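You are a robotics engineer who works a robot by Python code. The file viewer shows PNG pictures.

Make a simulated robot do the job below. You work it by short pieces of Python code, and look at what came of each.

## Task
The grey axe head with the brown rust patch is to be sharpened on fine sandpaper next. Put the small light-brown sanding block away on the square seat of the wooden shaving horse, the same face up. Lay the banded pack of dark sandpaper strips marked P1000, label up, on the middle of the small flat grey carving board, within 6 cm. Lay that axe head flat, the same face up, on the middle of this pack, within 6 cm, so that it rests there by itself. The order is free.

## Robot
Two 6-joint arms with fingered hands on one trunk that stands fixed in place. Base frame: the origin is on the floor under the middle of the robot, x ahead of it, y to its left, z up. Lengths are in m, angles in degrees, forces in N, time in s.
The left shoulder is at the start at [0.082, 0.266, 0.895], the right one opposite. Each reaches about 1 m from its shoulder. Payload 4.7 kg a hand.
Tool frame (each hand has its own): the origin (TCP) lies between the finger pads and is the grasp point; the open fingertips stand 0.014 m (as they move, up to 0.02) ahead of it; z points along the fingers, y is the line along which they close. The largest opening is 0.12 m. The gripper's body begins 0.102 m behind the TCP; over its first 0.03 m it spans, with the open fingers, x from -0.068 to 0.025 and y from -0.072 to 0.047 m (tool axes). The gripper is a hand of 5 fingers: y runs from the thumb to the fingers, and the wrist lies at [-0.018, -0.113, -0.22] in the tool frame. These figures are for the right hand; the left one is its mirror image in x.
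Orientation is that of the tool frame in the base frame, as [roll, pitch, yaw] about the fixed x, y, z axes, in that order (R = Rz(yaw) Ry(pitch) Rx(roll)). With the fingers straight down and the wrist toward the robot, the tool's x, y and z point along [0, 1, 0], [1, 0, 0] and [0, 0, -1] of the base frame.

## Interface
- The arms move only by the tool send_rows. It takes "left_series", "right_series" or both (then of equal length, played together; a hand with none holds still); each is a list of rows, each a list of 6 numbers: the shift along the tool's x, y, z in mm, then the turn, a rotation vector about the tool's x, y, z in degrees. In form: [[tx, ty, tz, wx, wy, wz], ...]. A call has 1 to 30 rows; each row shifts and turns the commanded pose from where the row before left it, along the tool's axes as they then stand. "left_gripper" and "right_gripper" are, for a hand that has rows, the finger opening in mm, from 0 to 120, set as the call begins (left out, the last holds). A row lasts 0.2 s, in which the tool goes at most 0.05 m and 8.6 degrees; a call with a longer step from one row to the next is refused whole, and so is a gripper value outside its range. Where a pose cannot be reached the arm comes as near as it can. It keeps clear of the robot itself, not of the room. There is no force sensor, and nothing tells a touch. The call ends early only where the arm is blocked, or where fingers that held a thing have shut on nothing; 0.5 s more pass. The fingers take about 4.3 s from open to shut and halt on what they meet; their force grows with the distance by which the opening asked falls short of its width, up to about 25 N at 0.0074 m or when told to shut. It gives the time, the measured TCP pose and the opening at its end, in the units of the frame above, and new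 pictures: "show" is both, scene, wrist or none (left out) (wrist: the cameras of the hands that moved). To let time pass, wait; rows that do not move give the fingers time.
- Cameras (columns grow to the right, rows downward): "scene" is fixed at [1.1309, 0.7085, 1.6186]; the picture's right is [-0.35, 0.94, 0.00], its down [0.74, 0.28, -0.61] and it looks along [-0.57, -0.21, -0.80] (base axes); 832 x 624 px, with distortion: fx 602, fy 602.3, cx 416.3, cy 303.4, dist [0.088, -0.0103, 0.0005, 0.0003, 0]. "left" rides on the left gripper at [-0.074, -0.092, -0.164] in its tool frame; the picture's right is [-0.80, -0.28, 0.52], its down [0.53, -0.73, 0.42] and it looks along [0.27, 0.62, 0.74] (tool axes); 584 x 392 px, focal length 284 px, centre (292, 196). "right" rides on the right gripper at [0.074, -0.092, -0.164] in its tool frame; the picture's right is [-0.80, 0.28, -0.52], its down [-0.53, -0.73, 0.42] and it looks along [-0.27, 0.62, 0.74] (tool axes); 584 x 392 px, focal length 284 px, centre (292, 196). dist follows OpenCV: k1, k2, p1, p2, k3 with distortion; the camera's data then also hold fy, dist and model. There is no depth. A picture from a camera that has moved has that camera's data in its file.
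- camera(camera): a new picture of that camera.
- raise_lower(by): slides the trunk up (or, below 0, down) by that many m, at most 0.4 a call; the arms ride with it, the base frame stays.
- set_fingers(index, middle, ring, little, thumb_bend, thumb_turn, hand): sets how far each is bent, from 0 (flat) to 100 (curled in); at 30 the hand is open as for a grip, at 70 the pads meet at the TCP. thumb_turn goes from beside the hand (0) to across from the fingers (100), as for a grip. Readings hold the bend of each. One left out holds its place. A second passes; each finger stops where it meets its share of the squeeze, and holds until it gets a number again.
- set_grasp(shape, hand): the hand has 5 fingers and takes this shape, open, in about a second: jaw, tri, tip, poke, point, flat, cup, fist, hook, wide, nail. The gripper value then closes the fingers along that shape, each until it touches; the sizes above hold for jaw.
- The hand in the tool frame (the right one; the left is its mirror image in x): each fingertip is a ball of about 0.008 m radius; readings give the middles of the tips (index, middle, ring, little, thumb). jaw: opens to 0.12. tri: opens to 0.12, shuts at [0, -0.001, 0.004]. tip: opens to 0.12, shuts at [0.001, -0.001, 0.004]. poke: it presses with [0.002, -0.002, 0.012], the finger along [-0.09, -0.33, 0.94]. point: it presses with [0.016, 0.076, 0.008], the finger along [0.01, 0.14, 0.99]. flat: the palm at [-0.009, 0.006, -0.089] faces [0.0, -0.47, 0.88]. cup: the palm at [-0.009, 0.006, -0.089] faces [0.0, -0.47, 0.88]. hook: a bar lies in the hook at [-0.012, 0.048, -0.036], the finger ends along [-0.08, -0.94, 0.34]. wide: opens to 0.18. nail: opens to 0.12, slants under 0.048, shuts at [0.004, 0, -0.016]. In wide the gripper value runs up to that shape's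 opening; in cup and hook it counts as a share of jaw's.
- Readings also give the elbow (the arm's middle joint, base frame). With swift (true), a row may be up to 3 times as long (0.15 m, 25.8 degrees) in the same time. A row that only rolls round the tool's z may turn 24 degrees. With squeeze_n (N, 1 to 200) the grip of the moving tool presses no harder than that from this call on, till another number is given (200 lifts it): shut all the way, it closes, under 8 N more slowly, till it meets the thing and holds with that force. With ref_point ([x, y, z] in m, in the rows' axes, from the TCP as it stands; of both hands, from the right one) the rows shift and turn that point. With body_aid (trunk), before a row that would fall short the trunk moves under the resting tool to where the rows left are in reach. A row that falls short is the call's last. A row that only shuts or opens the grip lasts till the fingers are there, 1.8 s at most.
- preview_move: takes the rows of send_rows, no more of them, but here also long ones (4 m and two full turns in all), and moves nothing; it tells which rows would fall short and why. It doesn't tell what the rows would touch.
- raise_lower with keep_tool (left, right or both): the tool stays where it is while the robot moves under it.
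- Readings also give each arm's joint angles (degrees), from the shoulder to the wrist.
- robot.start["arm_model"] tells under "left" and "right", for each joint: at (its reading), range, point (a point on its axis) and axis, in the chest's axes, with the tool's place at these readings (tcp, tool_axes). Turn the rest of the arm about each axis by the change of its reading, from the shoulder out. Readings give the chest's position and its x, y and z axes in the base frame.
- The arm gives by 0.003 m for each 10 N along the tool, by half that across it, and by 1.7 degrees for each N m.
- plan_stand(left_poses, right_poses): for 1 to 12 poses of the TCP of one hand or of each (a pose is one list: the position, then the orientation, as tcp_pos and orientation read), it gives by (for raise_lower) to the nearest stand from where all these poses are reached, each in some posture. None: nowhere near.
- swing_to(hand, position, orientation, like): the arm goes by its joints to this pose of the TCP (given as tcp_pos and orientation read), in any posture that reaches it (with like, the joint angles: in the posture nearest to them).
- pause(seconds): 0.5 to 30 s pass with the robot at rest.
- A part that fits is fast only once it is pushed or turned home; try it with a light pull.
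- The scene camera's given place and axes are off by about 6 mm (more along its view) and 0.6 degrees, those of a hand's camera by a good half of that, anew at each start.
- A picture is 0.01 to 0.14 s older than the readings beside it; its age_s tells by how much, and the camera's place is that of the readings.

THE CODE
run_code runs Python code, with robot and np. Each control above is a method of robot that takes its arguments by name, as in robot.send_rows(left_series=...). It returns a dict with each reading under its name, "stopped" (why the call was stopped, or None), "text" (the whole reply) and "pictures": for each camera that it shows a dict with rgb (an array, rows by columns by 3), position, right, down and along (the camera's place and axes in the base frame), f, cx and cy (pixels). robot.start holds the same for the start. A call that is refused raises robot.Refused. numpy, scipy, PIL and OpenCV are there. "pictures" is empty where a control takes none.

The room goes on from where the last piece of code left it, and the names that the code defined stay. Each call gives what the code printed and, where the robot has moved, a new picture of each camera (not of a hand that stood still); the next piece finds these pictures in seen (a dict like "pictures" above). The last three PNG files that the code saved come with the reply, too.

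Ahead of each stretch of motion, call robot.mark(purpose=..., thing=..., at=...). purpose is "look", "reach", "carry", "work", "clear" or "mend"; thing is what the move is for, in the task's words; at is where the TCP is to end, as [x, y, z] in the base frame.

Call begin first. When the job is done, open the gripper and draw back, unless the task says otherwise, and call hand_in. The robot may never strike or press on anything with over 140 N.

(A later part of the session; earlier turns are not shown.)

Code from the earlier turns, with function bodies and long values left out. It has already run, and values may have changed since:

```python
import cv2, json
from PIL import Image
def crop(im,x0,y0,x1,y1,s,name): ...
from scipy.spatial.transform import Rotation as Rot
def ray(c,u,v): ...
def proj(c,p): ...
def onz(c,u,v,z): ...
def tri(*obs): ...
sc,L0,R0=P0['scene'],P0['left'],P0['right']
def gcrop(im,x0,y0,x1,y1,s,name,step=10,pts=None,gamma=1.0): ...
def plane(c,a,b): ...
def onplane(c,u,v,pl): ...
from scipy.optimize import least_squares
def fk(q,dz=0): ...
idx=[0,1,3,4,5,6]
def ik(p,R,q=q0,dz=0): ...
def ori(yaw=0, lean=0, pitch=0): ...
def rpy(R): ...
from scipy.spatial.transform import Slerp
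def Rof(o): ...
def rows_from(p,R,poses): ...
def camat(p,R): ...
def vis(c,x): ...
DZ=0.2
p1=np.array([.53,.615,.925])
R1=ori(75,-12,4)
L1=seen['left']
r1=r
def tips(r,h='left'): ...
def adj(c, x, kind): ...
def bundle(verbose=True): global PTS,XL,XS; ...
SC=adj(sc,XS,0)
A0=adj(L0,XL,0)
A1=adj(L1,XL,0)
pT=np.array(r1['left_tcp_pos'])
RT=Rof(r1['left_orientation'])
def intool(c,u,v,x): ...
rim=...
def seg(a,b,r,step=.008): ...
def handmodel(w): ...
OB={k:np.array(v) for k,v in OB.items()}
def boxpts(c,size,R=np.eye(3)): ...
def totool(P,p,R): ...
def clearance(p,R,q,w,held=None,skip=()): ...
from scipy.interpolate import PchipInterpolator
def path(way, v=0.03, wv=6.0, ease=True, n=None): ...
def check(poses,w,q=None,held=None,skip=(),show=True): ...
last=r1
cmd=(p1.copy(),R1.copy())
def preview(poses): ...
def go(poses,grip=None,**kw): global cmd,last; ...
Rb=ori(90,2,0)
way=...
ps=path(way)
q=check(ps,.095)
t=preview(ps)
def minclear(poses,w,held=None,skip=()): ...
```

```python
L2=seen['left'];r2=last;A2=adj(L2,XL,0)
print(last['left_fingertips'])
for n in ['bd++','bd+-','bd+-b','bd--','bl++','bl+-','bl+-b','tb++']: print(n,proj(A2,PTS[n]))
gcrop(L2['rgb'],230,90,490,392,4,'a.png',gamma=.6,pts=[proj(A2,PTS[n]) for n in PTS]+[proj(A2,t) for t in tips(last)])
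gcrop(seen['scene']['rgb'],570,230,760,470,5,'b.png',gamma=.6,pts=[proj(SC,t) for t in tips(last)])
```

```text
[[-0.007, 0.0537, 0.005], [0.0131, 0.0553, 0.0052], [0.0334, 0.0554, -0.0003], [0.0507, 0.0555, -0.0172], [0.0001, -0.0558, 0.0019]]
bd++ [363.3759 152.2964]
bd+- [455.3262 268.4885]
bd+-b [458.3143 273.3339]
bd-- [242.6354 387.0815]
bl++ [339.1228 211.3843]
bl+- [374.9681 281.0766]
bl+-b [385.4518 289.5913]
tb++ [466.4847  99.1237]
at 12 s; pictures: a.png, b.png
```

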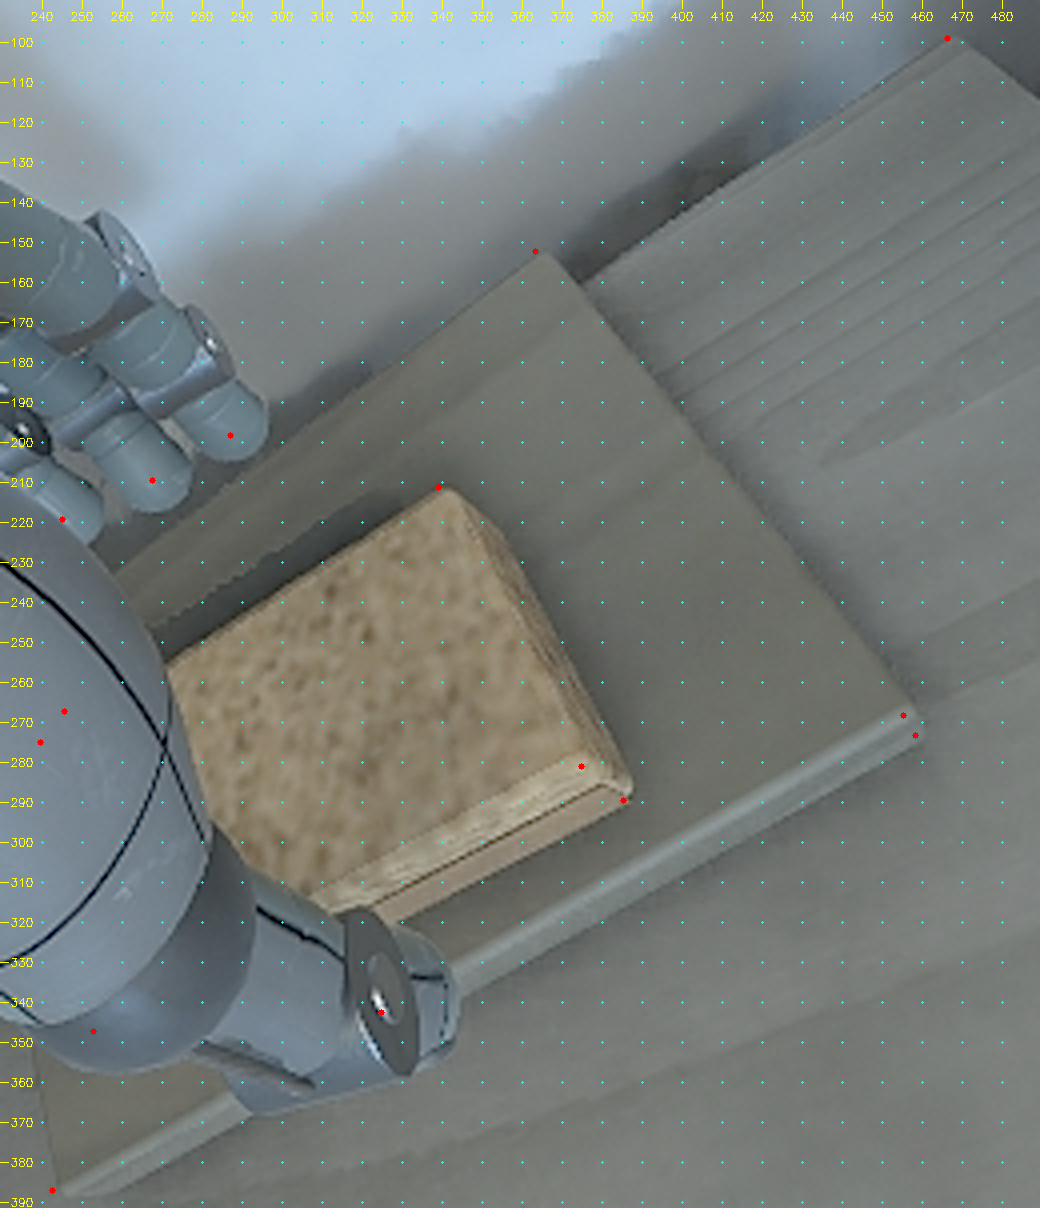

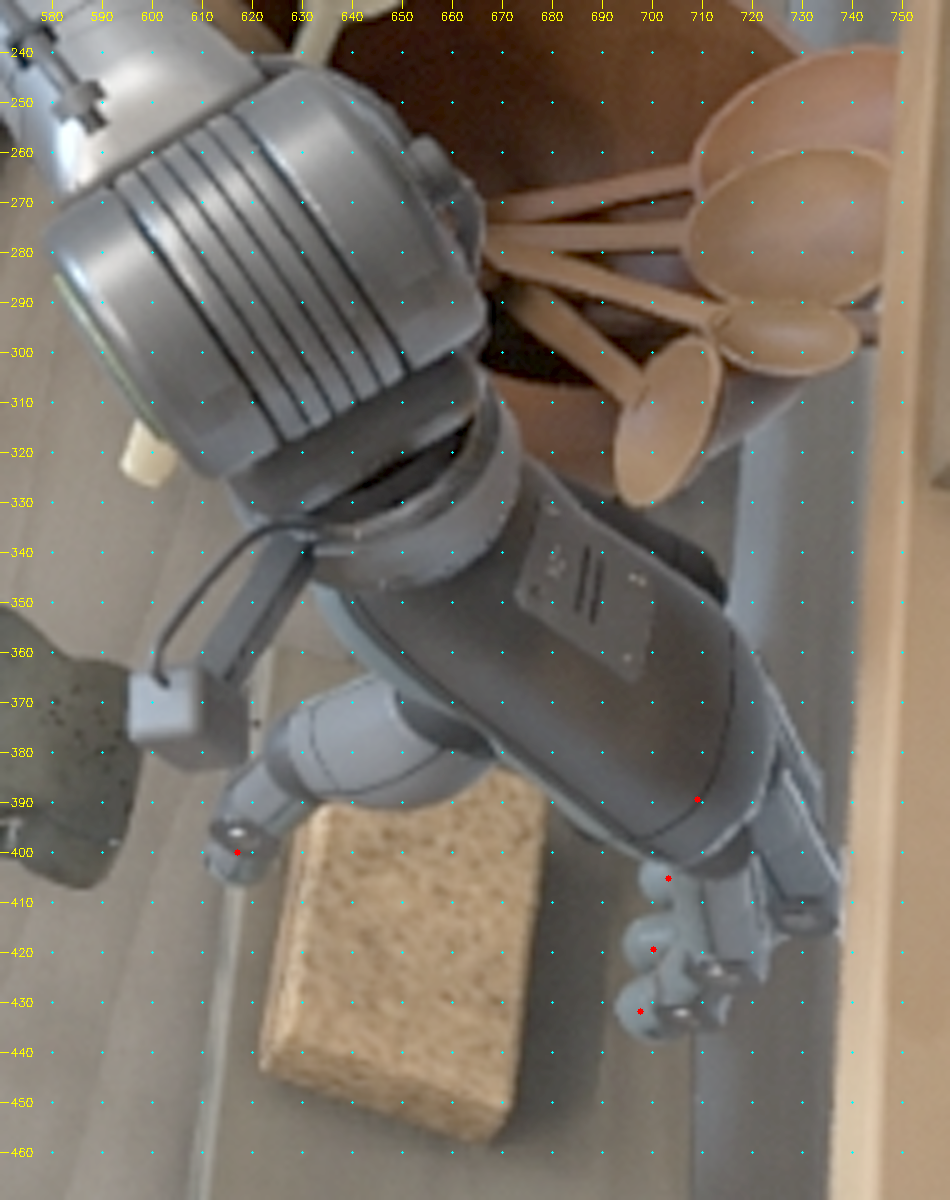

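```python
pg=np.array([.636,.8855,.8185])
go(path([cmd,(pg,Rb)],v=.02))
def grip(w,n=1,**kw): 
    r=go([cmd]*n,grip=w,**kw);print(r['left_fingertips'],r['left_bend']);return r
r=grip(0,squeeze_n=12)
```

```text
stopped None t 12.8 tcp [0.6371, 0.8839, 0.8188] [-179.7, -2.2, 180.0] cmd [0.636  0.8855 0.8185] [180.  -2. 180.] w 0.0909 q [49.2, 58.3, 0.0, 36.2, 7.8, -83.5, 57.7] chest [0.0058, 0.0034, 1.0912]
stopped None t 14.9 tcp [0.6363, 0.8857, 0.8185] [-179.7, -2.2, 180.0] cmd [0.636  0.8855 0.8185] [180.  -2. 180.] w 0.0566 q [49.3, 58.2, 0.0, 35.7, 7.8, -83.2, 57.6] chest [0.0057, 0.0033, 1.0912]
[[-0.0077, 0.0361, 0.0049], [0.013, 0.0357, 0.0048], [0.0338, 0.035, 0.0003], [0.0503, 0.0502, -0.0144], [-0.0005, -0.0399, 0.0041]] [52.0, 52.0, 53.0, 44.0, 51.0, 100.0]
at 15 s; pictures: scene, left
```

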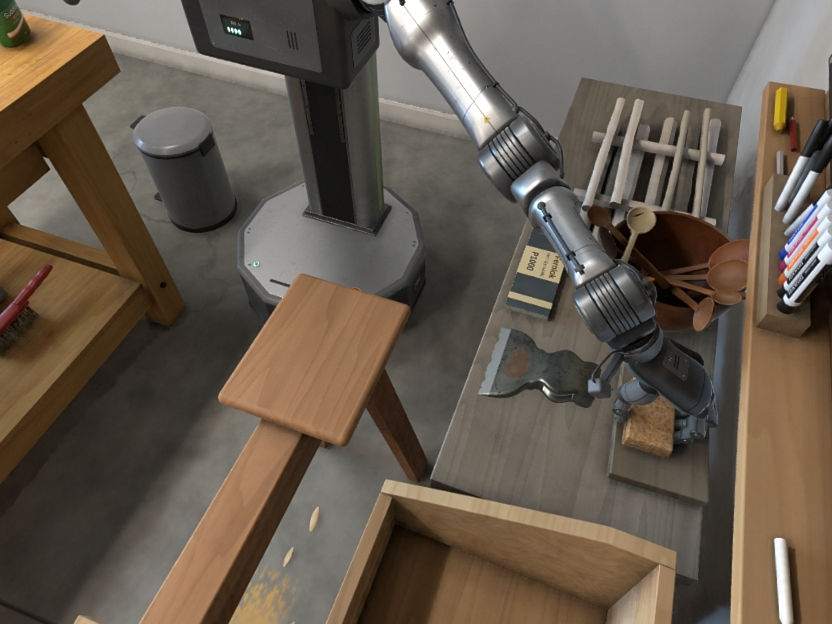

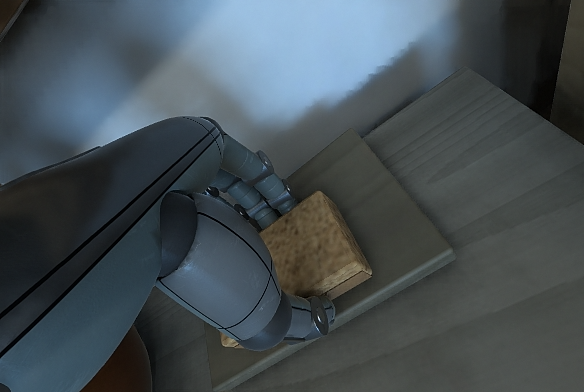

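```python
def ortho(c,im,x0,x1,y0,y1,z,res=.001):
    xs=np.arange(x0,x1,res);ys=np.arange(y0,y1,res);X,Y=np.meshgrid(xs,ys,indexing='ij')
    uv=proj(c,np.c_[X.ravel(),Y.ravel(),np.full(X.size,z)]).astype(np.float32)
    return cv2.remap(im,uv[:,0].reshape(X.shape),uv[:,1].reshape(X.shape),cv2.INTER_CUBIC)
def hp(im,a=1.5,b=8):
    g=im.astype(np.float32).mean(2);return cv2.GaussianBlur(g,(0,0),a)-cv2.GaussianBlur(g,(0,0),b)
def sweep(c1,c2,box,zs):
    o=[]
    for z in zs:
        a=hp(ortho(c1,c1['rgb'],*box,z));b=hp(ortho(c2,c2['rgb'],*box,z));o.append((a*b).sum()/np.sqrt((a*a).sum()*(b*b).sum()))
    i=int(np.argmax(o));return round(float(zs[i]),4),round(float(o[i]),3)
print('seat z',sweep(SC,A0,(.52,.76,.25,.43),np.arange(.70,.76,.001)))
print('table z',sweep(SC,A1,(.68,.80,.63,.83),np.arange(.76,.80,.001)),sweep(SC,A2,(.73,.80,.80,.95),np.arange(.76,.80,.001)),sweep(A1,A2,(.74,.80,.80,.95),np.arange(.76,.80,.001)))
held=totool(boxpts([.62,.884,.8145],[.11,.062,.029]),*cmd)
Rs=ori(30,2,0)
ctr=np.array([.641,.343,0]);off=Rs@Rb.T@(np.array([.62,.884,.8185])-pg)
pseat=ctr-off;pseat[2]=.728+.0185;print(pseat)
way=[cmd,([.642,.879,.848],Rb),([.662,.845,.864],ori(89,1,0)),([.680,.77,.868],ori(82,-1,0)),([.682,.66,.866],ori(68,-1,0)),([.672,.50,.845],ori(46,1,0)),(pseat+[.003,.025,.06],ori(32,2,0)),(pseat+[0,0,.028],Rs)]
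ps=path(way,v=.034);print(len(ps));q=check(ps,.058,held=held);t=preview(ps)
```

```text
seat z (0.735, 0.899)
table z (0.782, 0.603) (0.8, 0.015) (0.781, 0.289)
[0.6503 0.3299 0.7465]
21
[0.637 0.884 0.831] [ 50.  58.  36.   7. -84.  57.]  [(0.038, 'palm', 'spb1'), (0.039, 'palm', 'stick')]
[0.643 0.878 0.85 ] [ 51.  59.  37.   7. -86.  57.]  [(0.041, 'palm', 'stick'), (0.043, 'palm', 'tray')]
[0.659 0.852 0.863] [ 51.  58.  42.   7. -90.  58.]  [(0.048, 'palm', 'stick'), (0.048, 'palm', 'tray')]
[0.67  0.822 0.866] [ 49.  57.  50.   8. -94.  59.]  [(0.05, 'held', 'lying'), (0.051, 'palm', 'stick')]
[0.678 0.79  0.868] [ 46.  56.  58.  10. -98.  60.]  [(0.052, 'elbow', 'small'), (0.053, 'held', 'lying')]
[0.68  0.758 0.868] [  44.   55.   66.   12. -101.   61.]  [(0.05, 'elbow', 'small'), (0.059, 'held', 'lying')]
[0.681 0.726 0.868] [  42.   54.   72.   13. -103.   60.]  [(0.05, 'elbow', 'small'), (0.066, 'held', 'lying')]
[0.682 0.694 0.867] [  40.   53.   78.   14. -105.   60.]  [(0.053, 'elbow', 'small'), (0.077, 'held', 'lying')]
[0.682 0.662 0.866] [  39.   52.   83.   15. -107.   59.]  [(0.058, 'elbow', 'small'), (0.09, 'elbow', 'dark')]
[0.681 0.63  0.864] [  38.   50.   88.   15. -109.   57.]  [(0.065, 'elbow', 'small'), (0.097, 'elbow', 'dark')]
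[0.68  0.598 0.861] [  38.   48.   93.   15. -111.   56.]  [(0.076, 'elbow', 'small'), (0.101, 'elbow', 'dowel')]
[0.678 0.566 0.856] [  37.   45.   97.   14. -112.   53.]  [(0.089, 'elbow', 'small'), (0.105, 'elbow', 'dowel')]
[0.675 0.534 0.851] [  37.   43.  100.   14. -114.   51.]  [(0.105, 'elbow', 'small'), (0.112, 'elbow', 'dowel')]
[0.672 0.503 0.845] [  36.   40.  104.   12. -115.   48.]  [(0.123, 'elbow', 'dowel'), (0.125, 'elbow', 'small')]
[0.669 0.47  0.84 ] [  35.   37.  107.   11. -115.   46.] ERR 0.030 [(0.135, 'elbow', 'dowel'), (0.146, 'elbow', 'small')]
[0.665 0.437 0.834] [  34.   33.  111.    9. -115.   44.] ERR 0.060 [(0.153, 'elbow', 'dowel'), (0.17, 'middle', 'box')]
[0.66  0.404 0.826] [  33.   29.  114.    6. -115.   41.] ERR 0.081 [(0.178, 'elbow', 'dowel'), (0.186, 'middle', 'box')]
[0.656 0.375 0.816] [  33.   24.  116.    1. -115.   37.] ERR 0.085 [(0.201, 'ring', 'box'), (0.202, 'middle', 'box')]
[0.653 0.35  0.803] [  32.   19.  116.   -4. -115.   32.] ERR 0.065 [(0.212, 'little', 'box'), (0.212, 'ring', 'box')]
[0.651 0.336 0.785] [  32.   16.  115.   -7. -115.   30.] ERR 0.023 [(0.215, 'little', 'box'), (0.216, 'ring', 'box')]
[0.65  0.33  0.774] [  32.   14.  114.   -8. -115.   30.]  [(0.216, 'little', 'box'), (0.219, 'ring', 'box')]
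left hand would fall short: row 15, 16, 17 (row 15: joint 5 at its end (1 is at the shoulder); short by 0.01 m and 1.0 degrees; another posture of the arm reaches the last pose; with body_aid the robot looks for a place from which the rows are in reach)
left fingertips at the last pose, as now bent (base frame): [[0.685, 0.342, 0.769], [0.675, 0.36, 0.77], [0.664, 0.376, 0.775], [0.668, 0.399, 0.79], [0.617, 0.31, 0.77]]
at 15 s; pictures: scene
```

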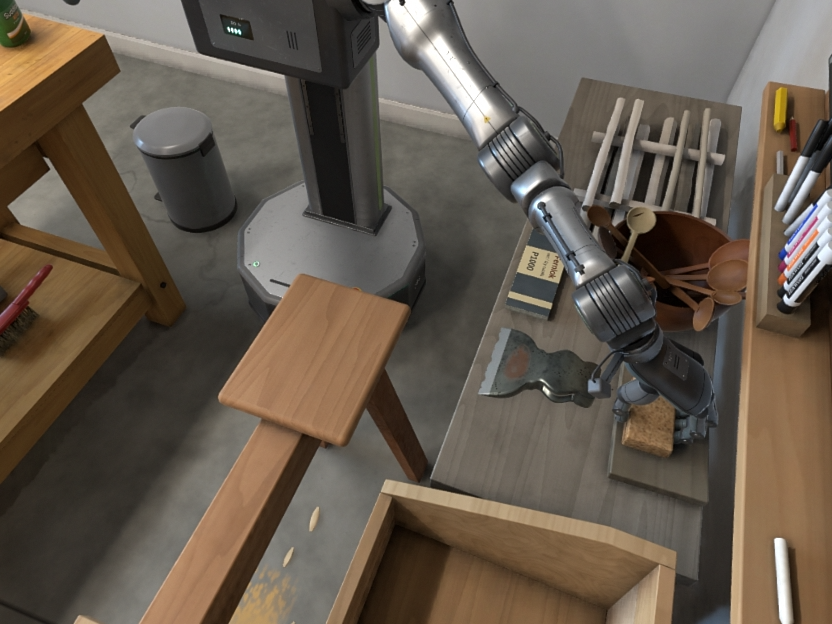

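```python
Rs=ori(0,2,0)
off=Rs@Rb.T@(np.array([.62,.884,.8185])-pg)
pseat=ctr-off;pseat[2]=.735+.018;print(pseat)
way=[cmd,([.642,.879,.848],Rb),([.662,.845,.864],ori(89,1,0)),([.680,.77,.868],ori(80,0,0)),([.680,.66,.866],ori(61,0,0)),([.665,.50,.842],ori(32,1,0)),(pseat+[.003,.03,.055],ori(5,2,0)),(pseat+[0,0,.026],Rs)]
ps=path(way,v=.034,wv=7);print(len(ps));q=check(ps,.058,held=held);t=preview(ps)
if 'fall short' not in t:
    robot.mark(purpose='carry',thing='small light-brown sanding block',at=[float(a) for a in pseat])
    go(ps)
```

```text
[0.6425 0.327  0.753 ]
21
[0.637 0.884 0.831] [ 50.  58.  36.   7. -84.  57.]  [(0.038, 'palm', 'spb1'), (0.039, 'palm', 'stick')]
[0.643 0.878 0.85 ] [ 51.  59.  37.   7. -86.  57.]  [(0.041, 'palm', 'stick'), (0.043, 'palm', 'tray')]
[0.659 0.852 0.863] [ 51.  58.  42.   7. -90.  58.]  [(0.048, 'palm', 'stick'), (0.048, 'palm', 'tray')]
[0.67  0.822 0.866] [ 49.  57.  50.   8. -94.  58.]  [(0.05, 'held', 'lying'), (0.052, 'palm', 'stick')]
[0.678 0.791 0.868] [ 46.  56.  58.  10. -97.  59.]  [(0.052, 'elbow', 'small'), (0.053, 'held', 'lying')]
[0.68  0.759 0.868] [  44.   55.   66.   13. -100.   58.]  [(0.049, 'elbow', 'small'), (0.058, 'held', 'lying')]
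[0.68  0.727 0.868] [  41.   55.   73.   15. -102.   57.]  [(0.047, 'elbow', 'small'), (0.065, 'held', 'lying')]
[0.68  0.694 0.867] [  39.   54.   79.   17. -104.   56.]  [(0.047, 'elbow', 'small'), (0.077, 'held', 'lying')]
[0.68  0.662 0.866] [  38.   53.   85.   19. -105.   54.]  [(0.05, 'elbow', 'small'), (0.084, 'elbow', 'dark')]
[0.679 0.63  0.864] [  37.   52.   90.   20. -106.   52.]  [(0.054, 'elbow', 'small'), (0.089, 'elbow', 'dark')]
[0.677 0.599 0.86 ] [  36.   50.   94.   21. -106.   50.]  [(0.06, 'elbow', 'small'), (0.087, 'elbow', 'dowel')]
[0.673 0.567 0.855] [  34.   49.   99.   22. -107.   47.]  [(0.068, 'elbow', 'small'), (0.086, 'elbow', 'dowel')]
[0.669 0.535 0.849] [  34.   47.  102.   23. -107.   45.]  [(0.079, 'elbow', 'small'), (0.087, 'elbow', 'dowel')]
[0.665 0.504 0.843] [  33.   44.  106.   23. -107.   42.]  [(0.092, 'elbow', 'dowel'), (0.094, 'elbow', 'small')]
[0.662 0.472 0.837] [  33.   42.  109.   24. -108.   38.]  [(0.101, 'elbow', 'dowel'), (0.111, 'elbow', 'small')]
[0.657 0.439 0.831] [  32.   39.  112.   23. -109.   34.]  [(0.115, 'elbow', 'dowel'), (0.132, 'elbow', 'small')]
[0.652 0.407 0.825] [  32.   35.  114.   23. -109.   30.]  [(0.132, 'elbow', 'dowel'), (0.156, 'elbow', 'small')]
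[0.648 0.377 0.816] [  31.   32.  116.   23. -109.   26.]  [(0.152, 'elbow', 'dowel'), (0.181, 'elbow', 'small')]
[0.645 0.351 0.804] [  31.   28.  117.   22. -108.   21.]  [(0.173, 'elbow', 'dowel'), (0.207, 'elbow', 'small')]
[0.643 0.335 0.788] [  29.   26.  117.   21. -107.   18.]  [(0.19, 'elbow', 'dowel'), (0.214, 'little', 'box')]
[0.642 0.327 0.779] [  29.   24.  117.   20. -106.   16.]  [(0.199, 'elbow', 'dowel'), (0.218, 'little', 'box')]
every row is in reach
left fingertips at the last pose, as now bent (base frame): [[0.679, 0.32, 0.773], [0.679, 0.34, 0.774], [0.678, 0.36, 0.78], [0.693, 0.377, 0.794], [0.604, 0.326, 0.775]]
stopped stopped in row 21 (left hand): the held thing left the tool; the commanded pose is now the measured one t 19.6 tcp [0.6411, 0.3266, 0.7793] [180.0, -2.0, 90.1] cmd [0.6425 0.327  0.779 ] [180.  -2.  90.] w 0.0342 q [28.5, 24.3, 0.0, 117.1, 19.7, -106.1, 16.3] chest [0.0053, 0.002, 1.0919]
time: 19.6
left_tcp_pos: [0.6411, 0.3266, 0.7793]
left_orientation: [180.0, -2.0, 90.1]
left_width: 0.0342
left_shape: jaw
left_bend: [59.0, 57.0, 57.0, 46.0, 59.0, 100.0]
left_fingertips: [[-0.0068, 0.0255, 0.0048], [0.0136, 0.0278, 0.0052], [0.0331, 0.0288, 0.0006], [0.0513, 0.0464, -0.0134], [0.0001, -0.0258, 0.0031]]
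left_joint angles: [28.5, 24.3, 0.0, 117.1, 19.7, -106.1, 16.3]
left_elbow: [0.3119, 0.4215, 0.77]
right_tcp_pos: [0.7007, 0.1206, 1.2922]
right_orientation: [-179.8, 0.0, 90.0]
right_width: 0.1198
right_shape: jaw
right_bend: [30.0, 30.0, 30.0, 30.0, 30.0, 97.0]
right_fingertips: [[0.0066, 0.0682, 0.0033], [-0.0127, 0.0683, 0.0044], [-0.0327, 0.0689, -0.0004], [-0.0511, 0.0669, -0.022], [0.0003, -0.0682, 0.003]]
right_joint angles: [114.6, -2.0, 0.0, 43.8, 9.4, -116.1, 33.5]
right_elbow: [0.4417, -0.0631, 1.2678]
left joints allow a turn about the tool's z of: [90.0, -30.0]
trunk travel left (down, up): [-0.568, 0.372]
chest position: [0.0053, 0.002, 1.0919]
chest axes: [[1.0, 0.0, -0.0046], [0.0, 1.0, -0.002], [0.0046, 0.002, 1.0]]
stopped in row 21 (left hand): the held thing left the tool; the commanded pose is now the measured one
at 20 s; pictures: scene, left
```

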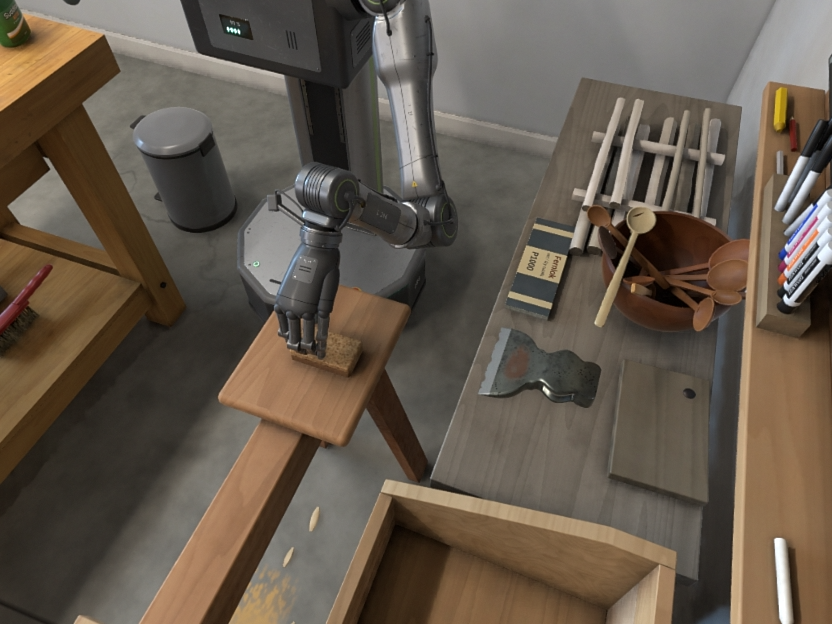

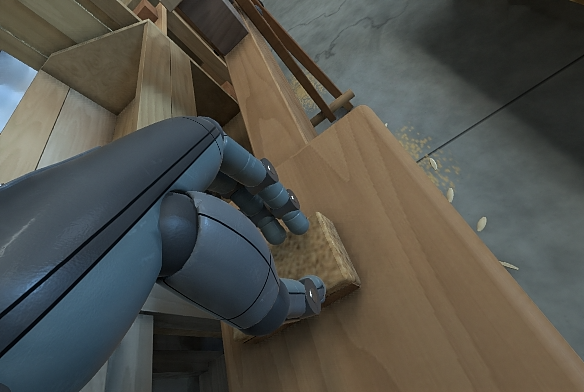

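```python
r3=last;cmd=(np.array(last['left_tcp_pos']),Rof(last['left_orientation']))
L3=seen['left'];A3=adj(L3,XL,0);S3=adj(seen['scene'],XS,0)
c=robot.camera(camera='left');print({k:v for k,v in c.items() if k not in('pictures',)})
gcrop(S3['rgb'],265,290,385,400,9,'a.png',gamma=.7,pts=[proj(SC,t) for t in tips(last)])
gcrop(L3['rgb'],200,130,400,370,4.5,'b.png',gamma=.6,pts=[proj(A3,t) for t in tips(last)])
print('seat z',sweep(SC,A3,(.55,.77,.24,.30),np.arange(.70,.76,.001)))
q=np.array(r2['left_joint angles'])
for p,R in ps:
    q,e=ik(p-np.array([.005,.003,-.004]),R,q,DZ);el=fk(q,DZ)[2][3]
    print(el.round(3),round(np.hypot(max(0,.613-el[1]),max(0,el[2]-.78)),3))
d=np.abs(S3['rgb'].astype(int)-sc['rgb'].astype(int)).sum(2)
Image.fromarray(np.clip(d*2,0,255).astype(np.uint8)).save('c.png')
```

```text
{'stopped': None, 'text': 'taken', 'taken': ''}
seat z (0.73, 0.909)
[0.353 0.587 1.011] 0.232
[0.357 0.586 1.017] 0.239
[0.36  0.581 1.012] 0.234
[0.355 0.581 0.996] 0.218
[0.349 0.58  0.98 ] 0.203
[0.339 0.582 0.965] 0.188
[0.33  0.583 0.952] 0.174
[0.324 0.583 0.94 ] 0.163
[0.32  0.58  0.929] 0.153
[0.318 0.575 0.918] 0.143
[0.316 0.57  0.906] 0.134
[0.314 0.563 0.894] 0.124
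[0.314 0.553 0.88 ] 0.117
[0.315 0.541 0.866] 0.112
[0.317 0.527 0.852] 0.112
[0.32  0.51  0.838] 0.118
[0.322 0.49  0.822] 0.13
[0.323 0.469 0.807] 0.147
[0.322 0.447 0.792] 0.166
[0.315 0.43  0.778] 0.183
[0.311 0.422 0.77 ] 0.191
at 21 s; pictures: a.png, b.png, c.png
```

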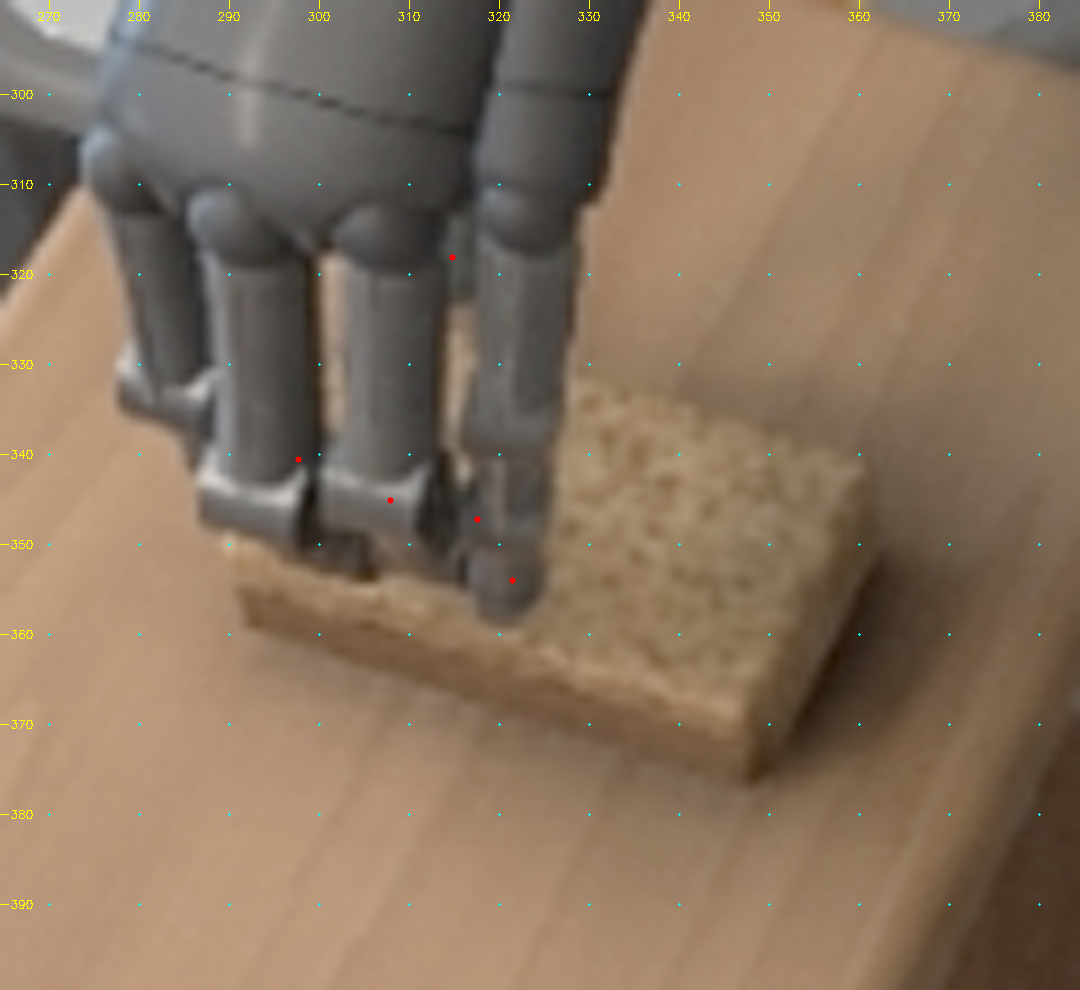

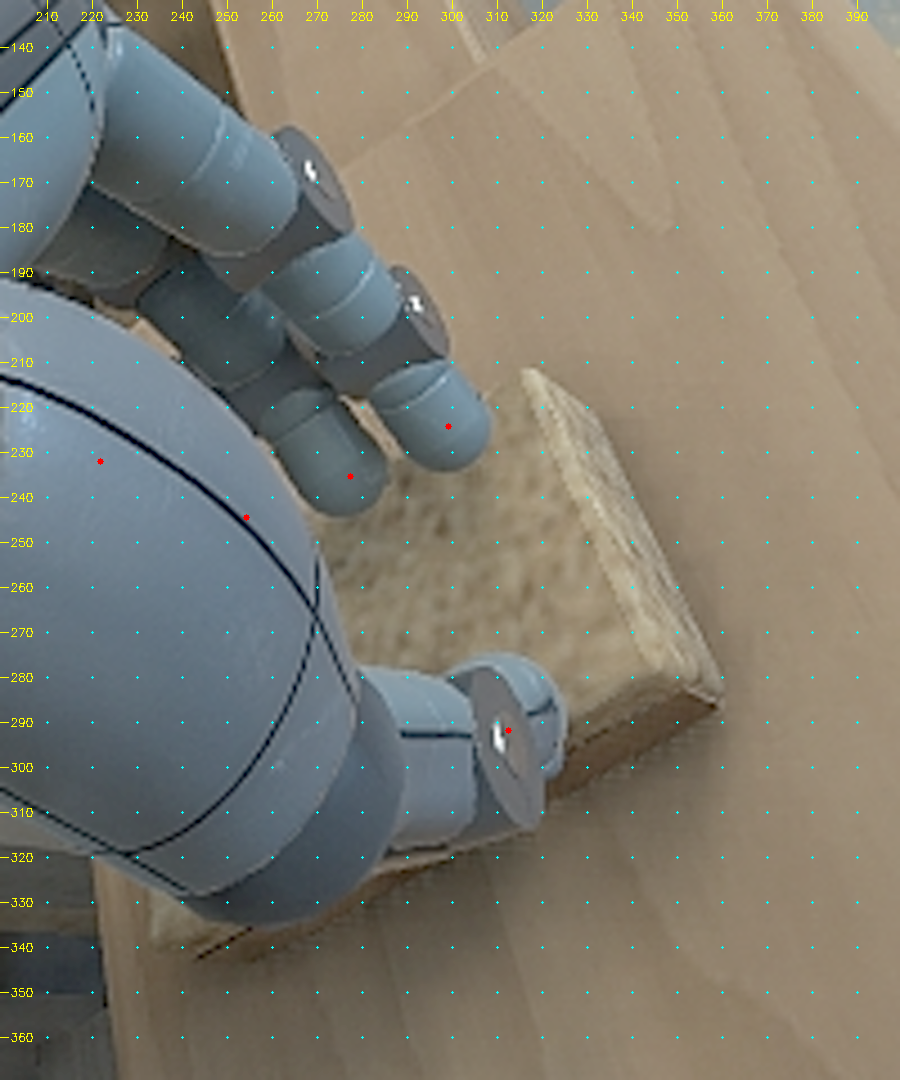

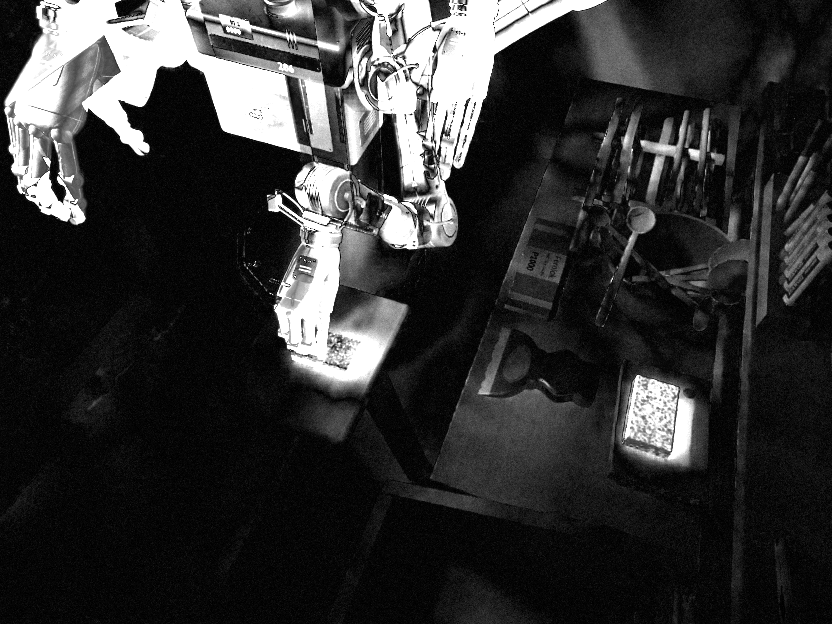

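```python
print('block top',[onz(SC,*uv,.761) for uv in [(289,349),(347,368),(361,340.5)]],[onz(A3,*uv,.761) for uv in [(316,211),(346,279),(233,339)]])
print(tri((SC,289,349),(A3,316,211)),tri((SC,361,340.5),(A3,233,339)))
c=robot.camera(camera='left')['pictures']['left'];gcrop(c['rgb'],200,130,400,370,4,'a.png',gamma=.6)
o1=ortho(SC,sc['rgb'],.5,.69,.62,.83,.80,.00025);o2=ortho(A1,L1['rgb'],.5,.69,.62,.83,.80,.00025)
def ogrid(o,x0,y0,res):
    o=np.ascontiguousarray((255*(o/255.)**.6).astype(np.uint8))
    for i in range(0,o.shape[0],int(round(.01/res))):
        cv2.putText(o,'%.2f'%(x0+i*res),(0,i+4),0,.38,(255,255,0),1)
        for j in range(0,o.shape[1],int(round(.01/res))): cv2.circle(o,(j,i),1,(0,255,255),-1)
    for j in range(0,o.shape[1],int(round(.01/res))): cv2.putText(o,'%.2f'%(y0+j*res),(j-14,12),0,.38,(255,255,0),1)
    return o
Image.fromarray(ogrid(o1,.5,.62,.00025)).save('b.png');Image.fromarray(ogrid(o2,.5,.62,.00025)).save('c.png')
for y in (.665,.68,.70,.72,.74,.755,.77,.785):
    print(y,sweep(SC,A1,(.565,.61,y-.01,y+.01),np.arange(.78,.82,.001)))
```

```text
block top [array([0.6799, 0.3084, 0.761 ]), array([0.6794, 0.4163, 0.761 ]), array([0.6207, 0.4158, 0.761 ])] [array([0.6777, 0.3079, 0.761 ]), array([0.6179, 0.3074, 0.761 ]), array([0.6191, 0.4115, 0.761 ])]
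(array([0.679 , 0.3081, 0.7596]), [0.0004, 0.0004]) (array([0.6197, 0.4145, 0.7583]), [0.0007, 0.0007])
0.665 (0.792, 0.854)
0.68 (0.796, 0.903)
0.7 (0.803, 0.744)
0.72 (0.81, 0.893)
0.74 (0.814, 0.273)
0.755 (0.784, 0.027)
0.77 (0.804, 0.109)
0.785 (0.813, 0.19)
at 21 s; pictures: a.png, b.png, c.png
```

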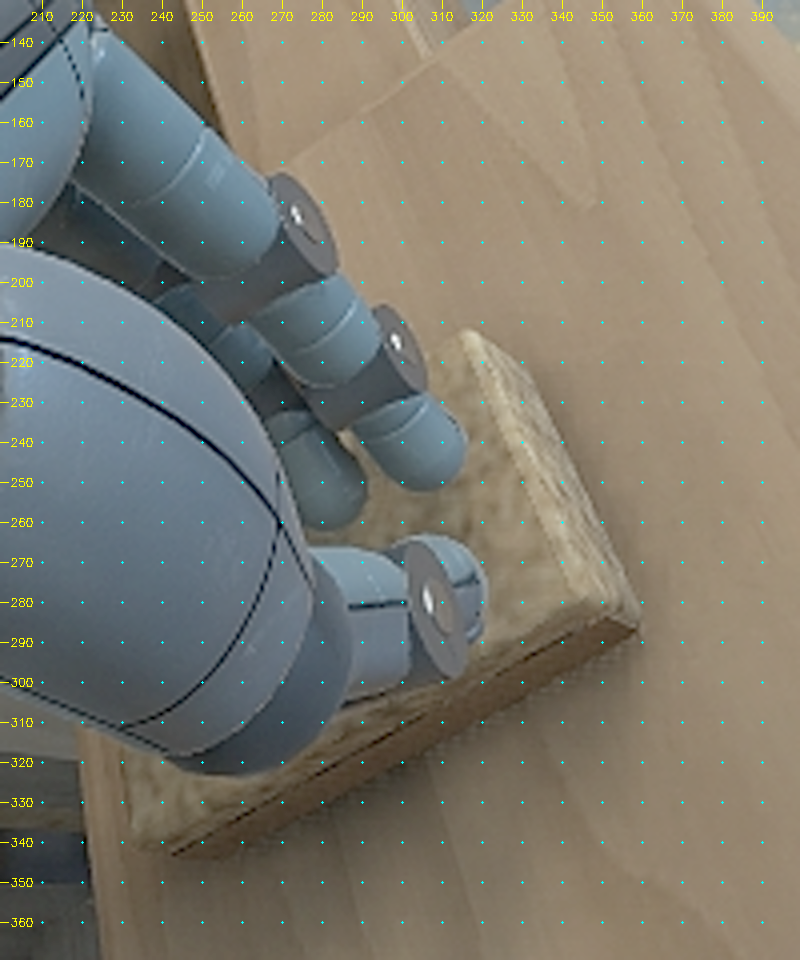

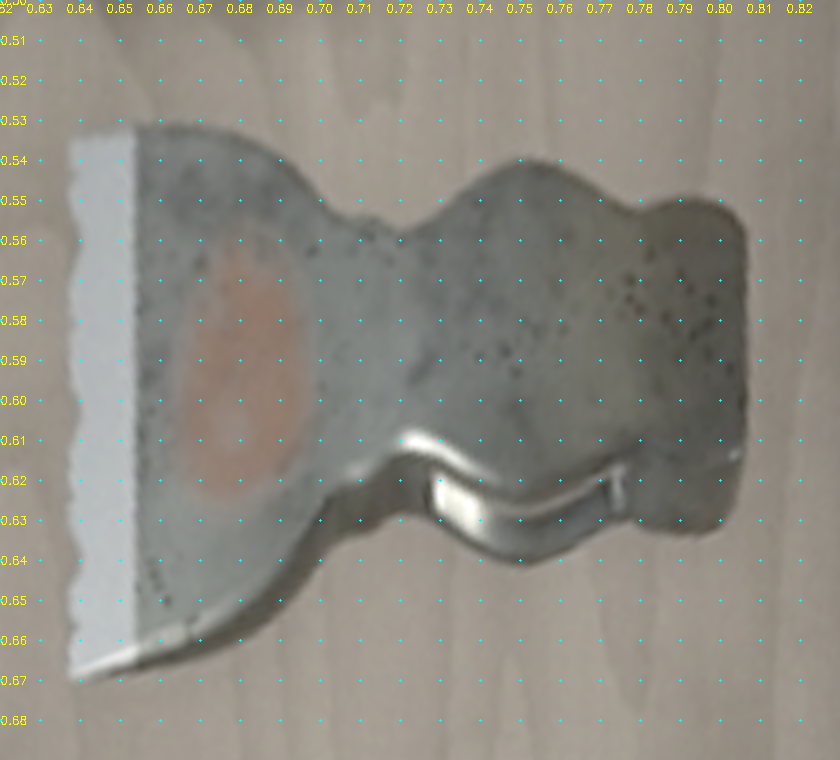

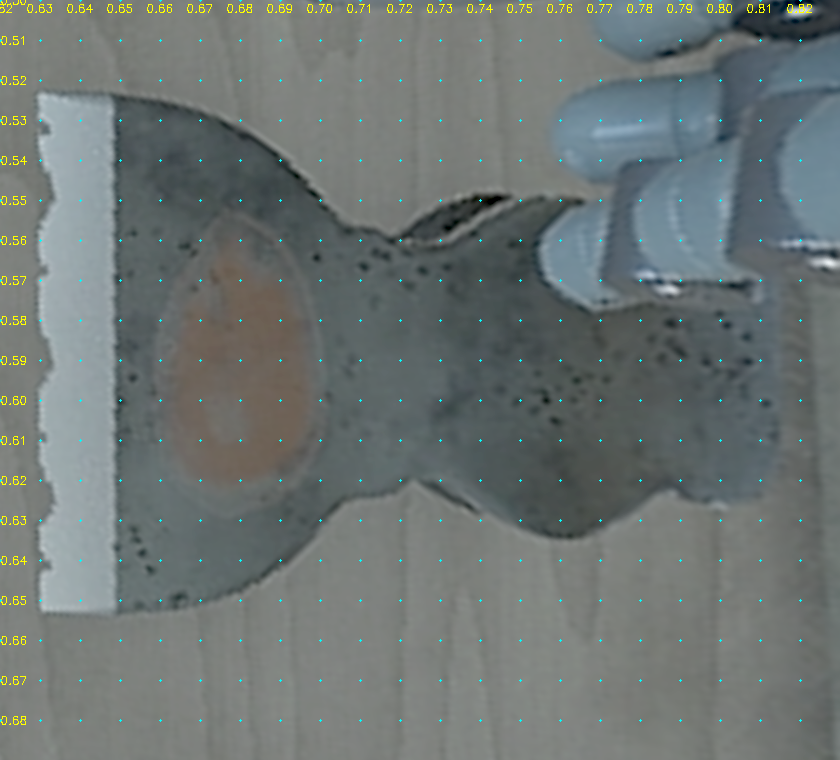

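```python
OB['small']=np.array([[.343,.734,.92,.021],[.355,.734,.928,.018]])
OB['rack']=np.array(sum([seg([-.05,y,.845],[.30,y,.845],.012) for y in (.72,.77)],[]))
OB['edge']=np.array(seg([-.25,.613,.78],[.815,.613,.78],0))
SK=[(k,'edge') for k in ('thumb','index','middle','ring','little','held')]
Rp=ori(90,0,0);ppk=np.array([.367,.6675,.7935])
way=[cmd,([.634,.345,.812],ori(4,1,0)),([.53,.50,.845],ori(42,-4,2)),([.42,.60,.838],ori(74,-4,0)),([.372,.638,.822],ori(88,-2,-2))]
ps=path(way,v=.034,wv=7);print(len(ps));q=check(ps,.11,skip=SK);t=preview(ps)
print('down')
ps2=path([ps[-1],([.368,.657,.808],ori(90,-.5,-1)),(ppk,Rp)],v=.01);q=check(ps2,.11,q,skip=SK)
heldp=totool(boxpts([.3647,.6675,.786],[.228,.077,.012]),ppk,Rp)
SKP=SK+[('held','dowel')]
print('carry')
way3=[(ppk,Rp),([.372,.657,.803],Rp),([.42,.645,.828],ori(85)),([.55,.655,.838],ori(76)),([.645,.70,.84],ori(76)),([.675,.78,.84],ori(84)),([.66,.87,.838],ori(91)),([.625,.90,.825],ori(93))]
ps3=path(way3,v=.034);q=check(ps3,.077,q,held=heldp,skip=SKP)
```

```text
16
[0.639 0.331 0.791] [  29.   26.  118.   21. -108.   18.]  [(0.095, 'elbow', 'edge'), (0.175, 'forearm', 'edge')]
[0.635 0.343 0.81 ] [  31.   29.  119.   23. -110.   22.]  [(0.077, 'elbow', 'edge'), (0.166, 'forearm', 'edge')]
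[0.625 0.363 0.821] [  30.   32.  121.   24. -112.   29.]  [(0.056, 'elbow', 'edge'), (0.15, 'elbow', 'dowel')]
[0.61  0.389 0.829] [  29.   36.  123.   26. -113.   37.]  [(0.03, 'elbow', 'edge'), (0.121, 'elbow', 'dowel')]
[0.592 0.417 0.836] [  27.   42.  125.   30. -114.   45.]  [(0.006, 'elbow', 'edge'), (0.088, 'elbow', 'rack')]
[0.572 0.446 0.841] [  25.   48.  126.   33. -114.   54.]  [(-0.004, 'elbow', 'edge'), (0.051, 'elbow', 'rack')]
[0.551 0.474 0.844] [  22.   54.  128.   37. -113.   63.]  [(0.011, 'elbow', 'edge'), (0.022, 'elbow', 'rack')]
[0.53  0.499 0.845] [  18.   60.  129.   41. -111.   71.]  [(0.008, 'elbow', 'rack'), (0.039, 'elbow', 'edge')]
[0.51  0.522 0.845] [  15.   65.  130.   42. -110.   79.]  [(0.009, 'elbow', 'rack'), (0.053, 'elbow', 'dowel')]
[0.487 0.543 0.844] [  11.   70.  132.   44. -110.   88.]  [(0.023, 'elbow', 'rack'), (0.072, 'elbow', 'dowel')]
[0.464 0.564 0.842] [   6.   75.  133.   46. -108.   96.]  [(0.048, 'elbow', 'rack'), (0.096, 'little', 'dark')]
[0.44  0.583 0.84 ] [   1.   81.  133.   48. -105.  106.]  [(0.063, 'little', 'small'), (0.067, 'little', 'dark')]
[0.417 0.602 0.838] [  -4.   87.  134.   50. -102.  115.]  [(0.035, 'little', 'small'), (0.047, 'little', 'dark')]
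[0.395 0.62  0.831] [  -9.   90.  133.   51. -102.  122.]  [(0.016, 'little', 'small'), (0.028, 'ring', 'small')]
[0.38  0.632 0.825] [ -12.   92.  133.   52. -102.  126.]  [(0.014, 'little', 'rack'), (0.016, 'little', 'small')]
[0.372 0.638 0.822] [ -13.   92.  133.   52. -102.  128.]  [(0.003, 'little', 'rack'), (0.017, 'ring', 'small')]
every row is in reach
left fingertips at the last pose, as now bent (base frame): [[0.38, 0.645, 0.817], [0.361, 0.649, 0.817], [0.34, 0.652, 0.821], [0.323, 0.672, 0.835], [0.374, 0.623, 0.817]]
down
[0.371 0.641 0.821] [ -13.   93.  132.   52. -101.  128.]  [(0.0, 'little', 'rack'), (0.016, 'ring', 'small')]
[0.37  0.646 0.818] [ -14.   93.  131.   52. -100.  128.]  [(-0.003, 'little', 'rack'), (0.015, 'ring', 'small')]
[0.369 0.652 0.813] [ -15.   93.  130.   52. -100.  127.]  [(-0.006, 'little', 'rack'), (0.013, 'ring', 'small')]
[0.368 0.658 0.807] [-15.  92. 129.  52. -99. 126.]  [(-0.004, 'little', 'rack'), (0.012, 'ring', 'small')]
[0.367 0.663 0.801] [-16.  92. 128.  52. -98. 126.]  [(-0.001, 'little', 'rack'), (0.009, 'little', 'dowel')]
[0.367 0.666 0.796] [-16.  92. 127.  52. -98. 125.]  [(-0.0, 'little', 'rack'), (0.006, 'little', 'dowel')]
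[0.367 0.667 0.794] [-16.  91. 126.  51. -97. 124.]  [(-0.001, 'little', 'rack'), (0.004, 'little', 'dowel')]
carry
[0.371 0.659 0.801] [ -14.   90.  127.   52. -100.  124.]  [(-0.005, 'little', 'rack'), (0.013, 'little', 'dowel')]
[0.385 0.651 0.814] [  -9.   88.  128.   52. -104.  121.]  [(0.013, 'little', 'small'), (0.014, 'little', 'rack')]
[0.417 0.645 0.828] [  -1.   82.  125.   49. -111.  112.]  [(0.013, 'little', 'small'), (0.021, 'held', 'rack')]
[0.449 0.646 0.832] [   6.   76.  121.   44. -115.  104.] ERR 0.001 [(0.027, 'little', 'dark'), (0.031, 'little', 'bowl')]
[0.482 0.648 0.835] [  11.   72.  117.   40. -115.   96.] ERR 0.021 [(0.033, 'elbow', 'rack'), (0.037, 'little', 'bowl')]
[0.516 0.651 0.837] [  15.   68.  112.   36. -115.   89.] ERR 0.028 [(0.02, 'elbow', 'rack'), (0.044, 'little', 'lying')]
[0.548 0.655 0.838] [  20.   63.  107.   30. -115.   81.] ERR 0.019 [(0.016, 'elbow', 'rack'), (0.034, 'little', 'lying')]
[0.582 0.663 0.839] [  25.   59.  100.   24. -115.   75.] ERR 0.005 [(0.023, 'elbow', 'rack'), (0.023, 'little', 'lying')]
[0.615 0.677 0.84 ] [  30.   56.   92.   19. -112.   70.]  [(0.018, 'little', 'lying'), (0.036, 'elbow', 'rack')]
[0.641 0.695 0.84 ] [  34.   55.   85.   16. -109.   66.]  [(0.033, 'little', 'lying'), (0.039, 'elbow', 'small')]
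[0.657 0.719 0.84 ] [  37.   54.   77.   14. -105.   64.]  [(0.042, 'elbow', 'small'), (0.044, 'little', 'lying')]
[0.671 0.752 0.84 ] [  41.   54.   68.   11. -101.   63.]  [(0.047, 'elbow', 'small'), (0.05, 'held', 'box')]
[0.675 0.785 0.84 ] [ 44.  54.  59.  10. -97.  62.]  [(0.047, 'held', 'box'), (0.053, 'elbow', 'small')]
[0.672 0.82  0.84 ] [ 47.  55.  50.   8. -92.  61.]  [(0.052, 'held', 'box'), (0.055, 'palm', 'stick')]
[0.665 0.853 0.839] [ 50.  56.  40.   7. -87.  60.]  [(0.052, 'palm', 'stick'), (0.06, 'held', 'box')]
[0.654 0.879 0.836] [ 53.  57.  33.   6. -83.  59.]  [(0.048, 'palm', 'stick'), (0.05, 'palm', 'spb1')]
[0.636 0.894 0.829] [ 50.  59.  34.   8. -82.  60.]  [(0.032, 'palm', 'spb1'), (0.034, 'forearm', 'stick')]
[0.625 0.9   0.825] [ 49.  60.  35.   9. -83.  60.]  [(0.022, 'palm', 'spb1'), (0.025, 'forearm', 'stick')]
at 21 s; pictures: scene, left
```

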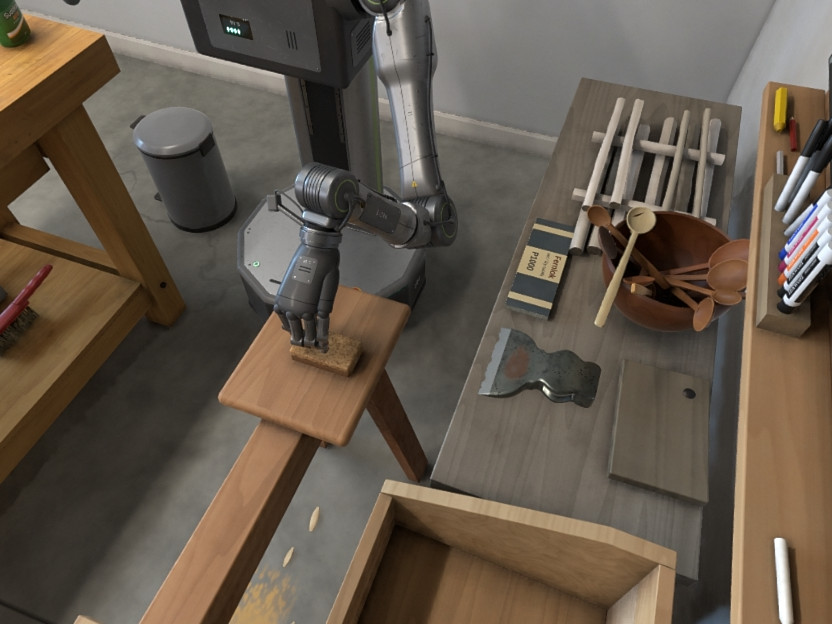

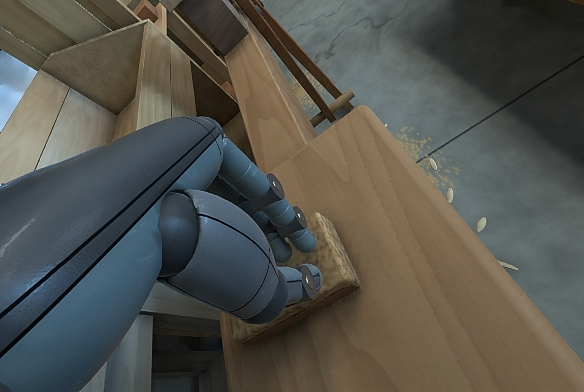

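```python
print('top',[onz(SC,*uv,.834) for uv in [(586,207),(621,100),(615,204),(639,101)]],'cross',[onz(SC,*uv,.812) for uv in [(573,194),(593,137)]])
OB['rack']=np.array(seg(onz(SC,586,207,.834),onz(SC,621,100,.834),.012)+seg(onz(SC,615,204,.834),onz(SC,639,101,.834),.012)+seg(onz(SC,577,195,.812),onz(SC,715,222,.812),.012)+seg(onz(SC,597,138,.812),onz(SC,722,160,.812),.012))
def sim(poses,w,q=None,held=None,skip=()):
    q=np.array(last['left_joint angles']) if q is None else q
    best={};E=0;j6=0
    for p,R in poses:
        q,e=ik(p-np.array([.005,.003,-.004]),R,q,DZ);E=max(E,e);j6=min(j6,q[5])
        for d,k,n in clearance(p,R,q,w,held,skip)[:5]: best[k,n]=min(best.get((k,n),1),d)
    print('n',len(poses),'err %.3f'%E,'j6 %.0f'%j6,sorted([(d,)+k for k,d in best.items()])[:5]);return q
end=([.376,.636,.824],ori(88,-2,-1))
for mid,mid2 in [(([.55,.48,.90],ori(25,-6,0)),([.43,.595,.87],ori(68,-4,2))),(([.56,.48,.88],ori(22,-12,0)),([.44,.595,.865],ori(62,-7,2))),(([.57,.48,.87],ori(18,-10,-4)),([.45,.595,.86],ori(56,-6,0))),(([.56,.47,.89],ori(24,-15,0)),([.44,.59,.87],ori(64,-8,0)))]:
    ps=path([cmd,([.634,.345,.815],ori(2,-1,0)),mid,mid2,end],v=.034,wv=7);sim(ps,.105,skip=SK);preview(ps)
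```

```text
top [array([0.2377, 0.7128, 0.834 ]), array([-0.1187,  0.7163,  0.834 ]), array([0.2111, 0.7615, 0.834 ]), array([-0.1277,  0.7531,  0.834 ])] cross [array([0.1855, 0.6821, 0.812 ]), array([-0.0028,  0.6841,  0.812 ])]
n 18 err 0.000 j6 -110 [(0.008, 'little', 'small'), (0.014, 'elbow', 'edge'), (0.017, 'ring', 'small'), (0.022, 'middle', 'small'), (0.031, 'elbow', 'rack')]
every row is in reach
left fingertips at the last pose, as now bent (base frame): [[0.385, 0.643, 0.819], [0.365, 0.647, 0.818], [0.345, 0.65, 0.823], [0.327, 0.671, 0.836], [0.378, 0.621, 0.82]]
n 18 err 0.028 j6 -108 [(0.007, 'little', 'small'), (0.008, 'elbow', 'edge'), (0.016, 'ring', 'small'), (0.019, 'elbow', 'rack'), (0.022, 'middle', 'small')]
left hand would fall short: row 13 (row 13: the arm can't take that pose from this posture; short by 0.016 m and 4.0 degrees; another posture of the arm reaches the last pose; with body_aid the robot looks for a place from which the rows are in reach)
left fingertips at the last pose, as now bent (base frame): [[0.384, 0.643, 0.819], [0.364, 0.647, 0.818], [0.344, 0.651, 0.823], [0.327, 0.671, 0.836], [0.378, 0.622, 0.82]]
n 18 err 0.016 j6 -108 [(0.004, 'elbow', 'edge'), (0.007, 'little', 'small'), (0.014, 'elbow', 'rack'), (0.016, 'ring', 'small'), (0.022, 'middle', 'small')]
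left hand would fall short: row 14 (row 14: the arm can't take that pose from this posture; short by 0.022 m and 7.0 degrees; another posture of the arm reaches the last pose; with body_aid the robot looks for a place from which the rows are in reach)
left fingertips at the last pose, as now bent (base frame): [[0.384, 0.643, 0.819], [0.364, 0.647, 0.819], [0.344, 0.65, 0.823], [0.327, 0.671, 0.837], [0.378, 0.621, 0.82]]
n 18 err 0.014 j6 -108 [(0.008, 'little', 'small'), (0.009, 'elbow', 'edge'), (0.017, 'ring', 'small'), (0.02, 'elbow', 'rack'), (0.022, 'middle', 'small')]
every row is in reach
left fingertips at the last pose, as now bent (base frame): [[0.385, 0.643, 0.819], [0.365, 0.646, 0.818], [0.345, 0.65, 0.823], [0.327, 0.67, 0.836], [0.378, 0.621, 0.819]]
at 21 s; pictures: scene
```

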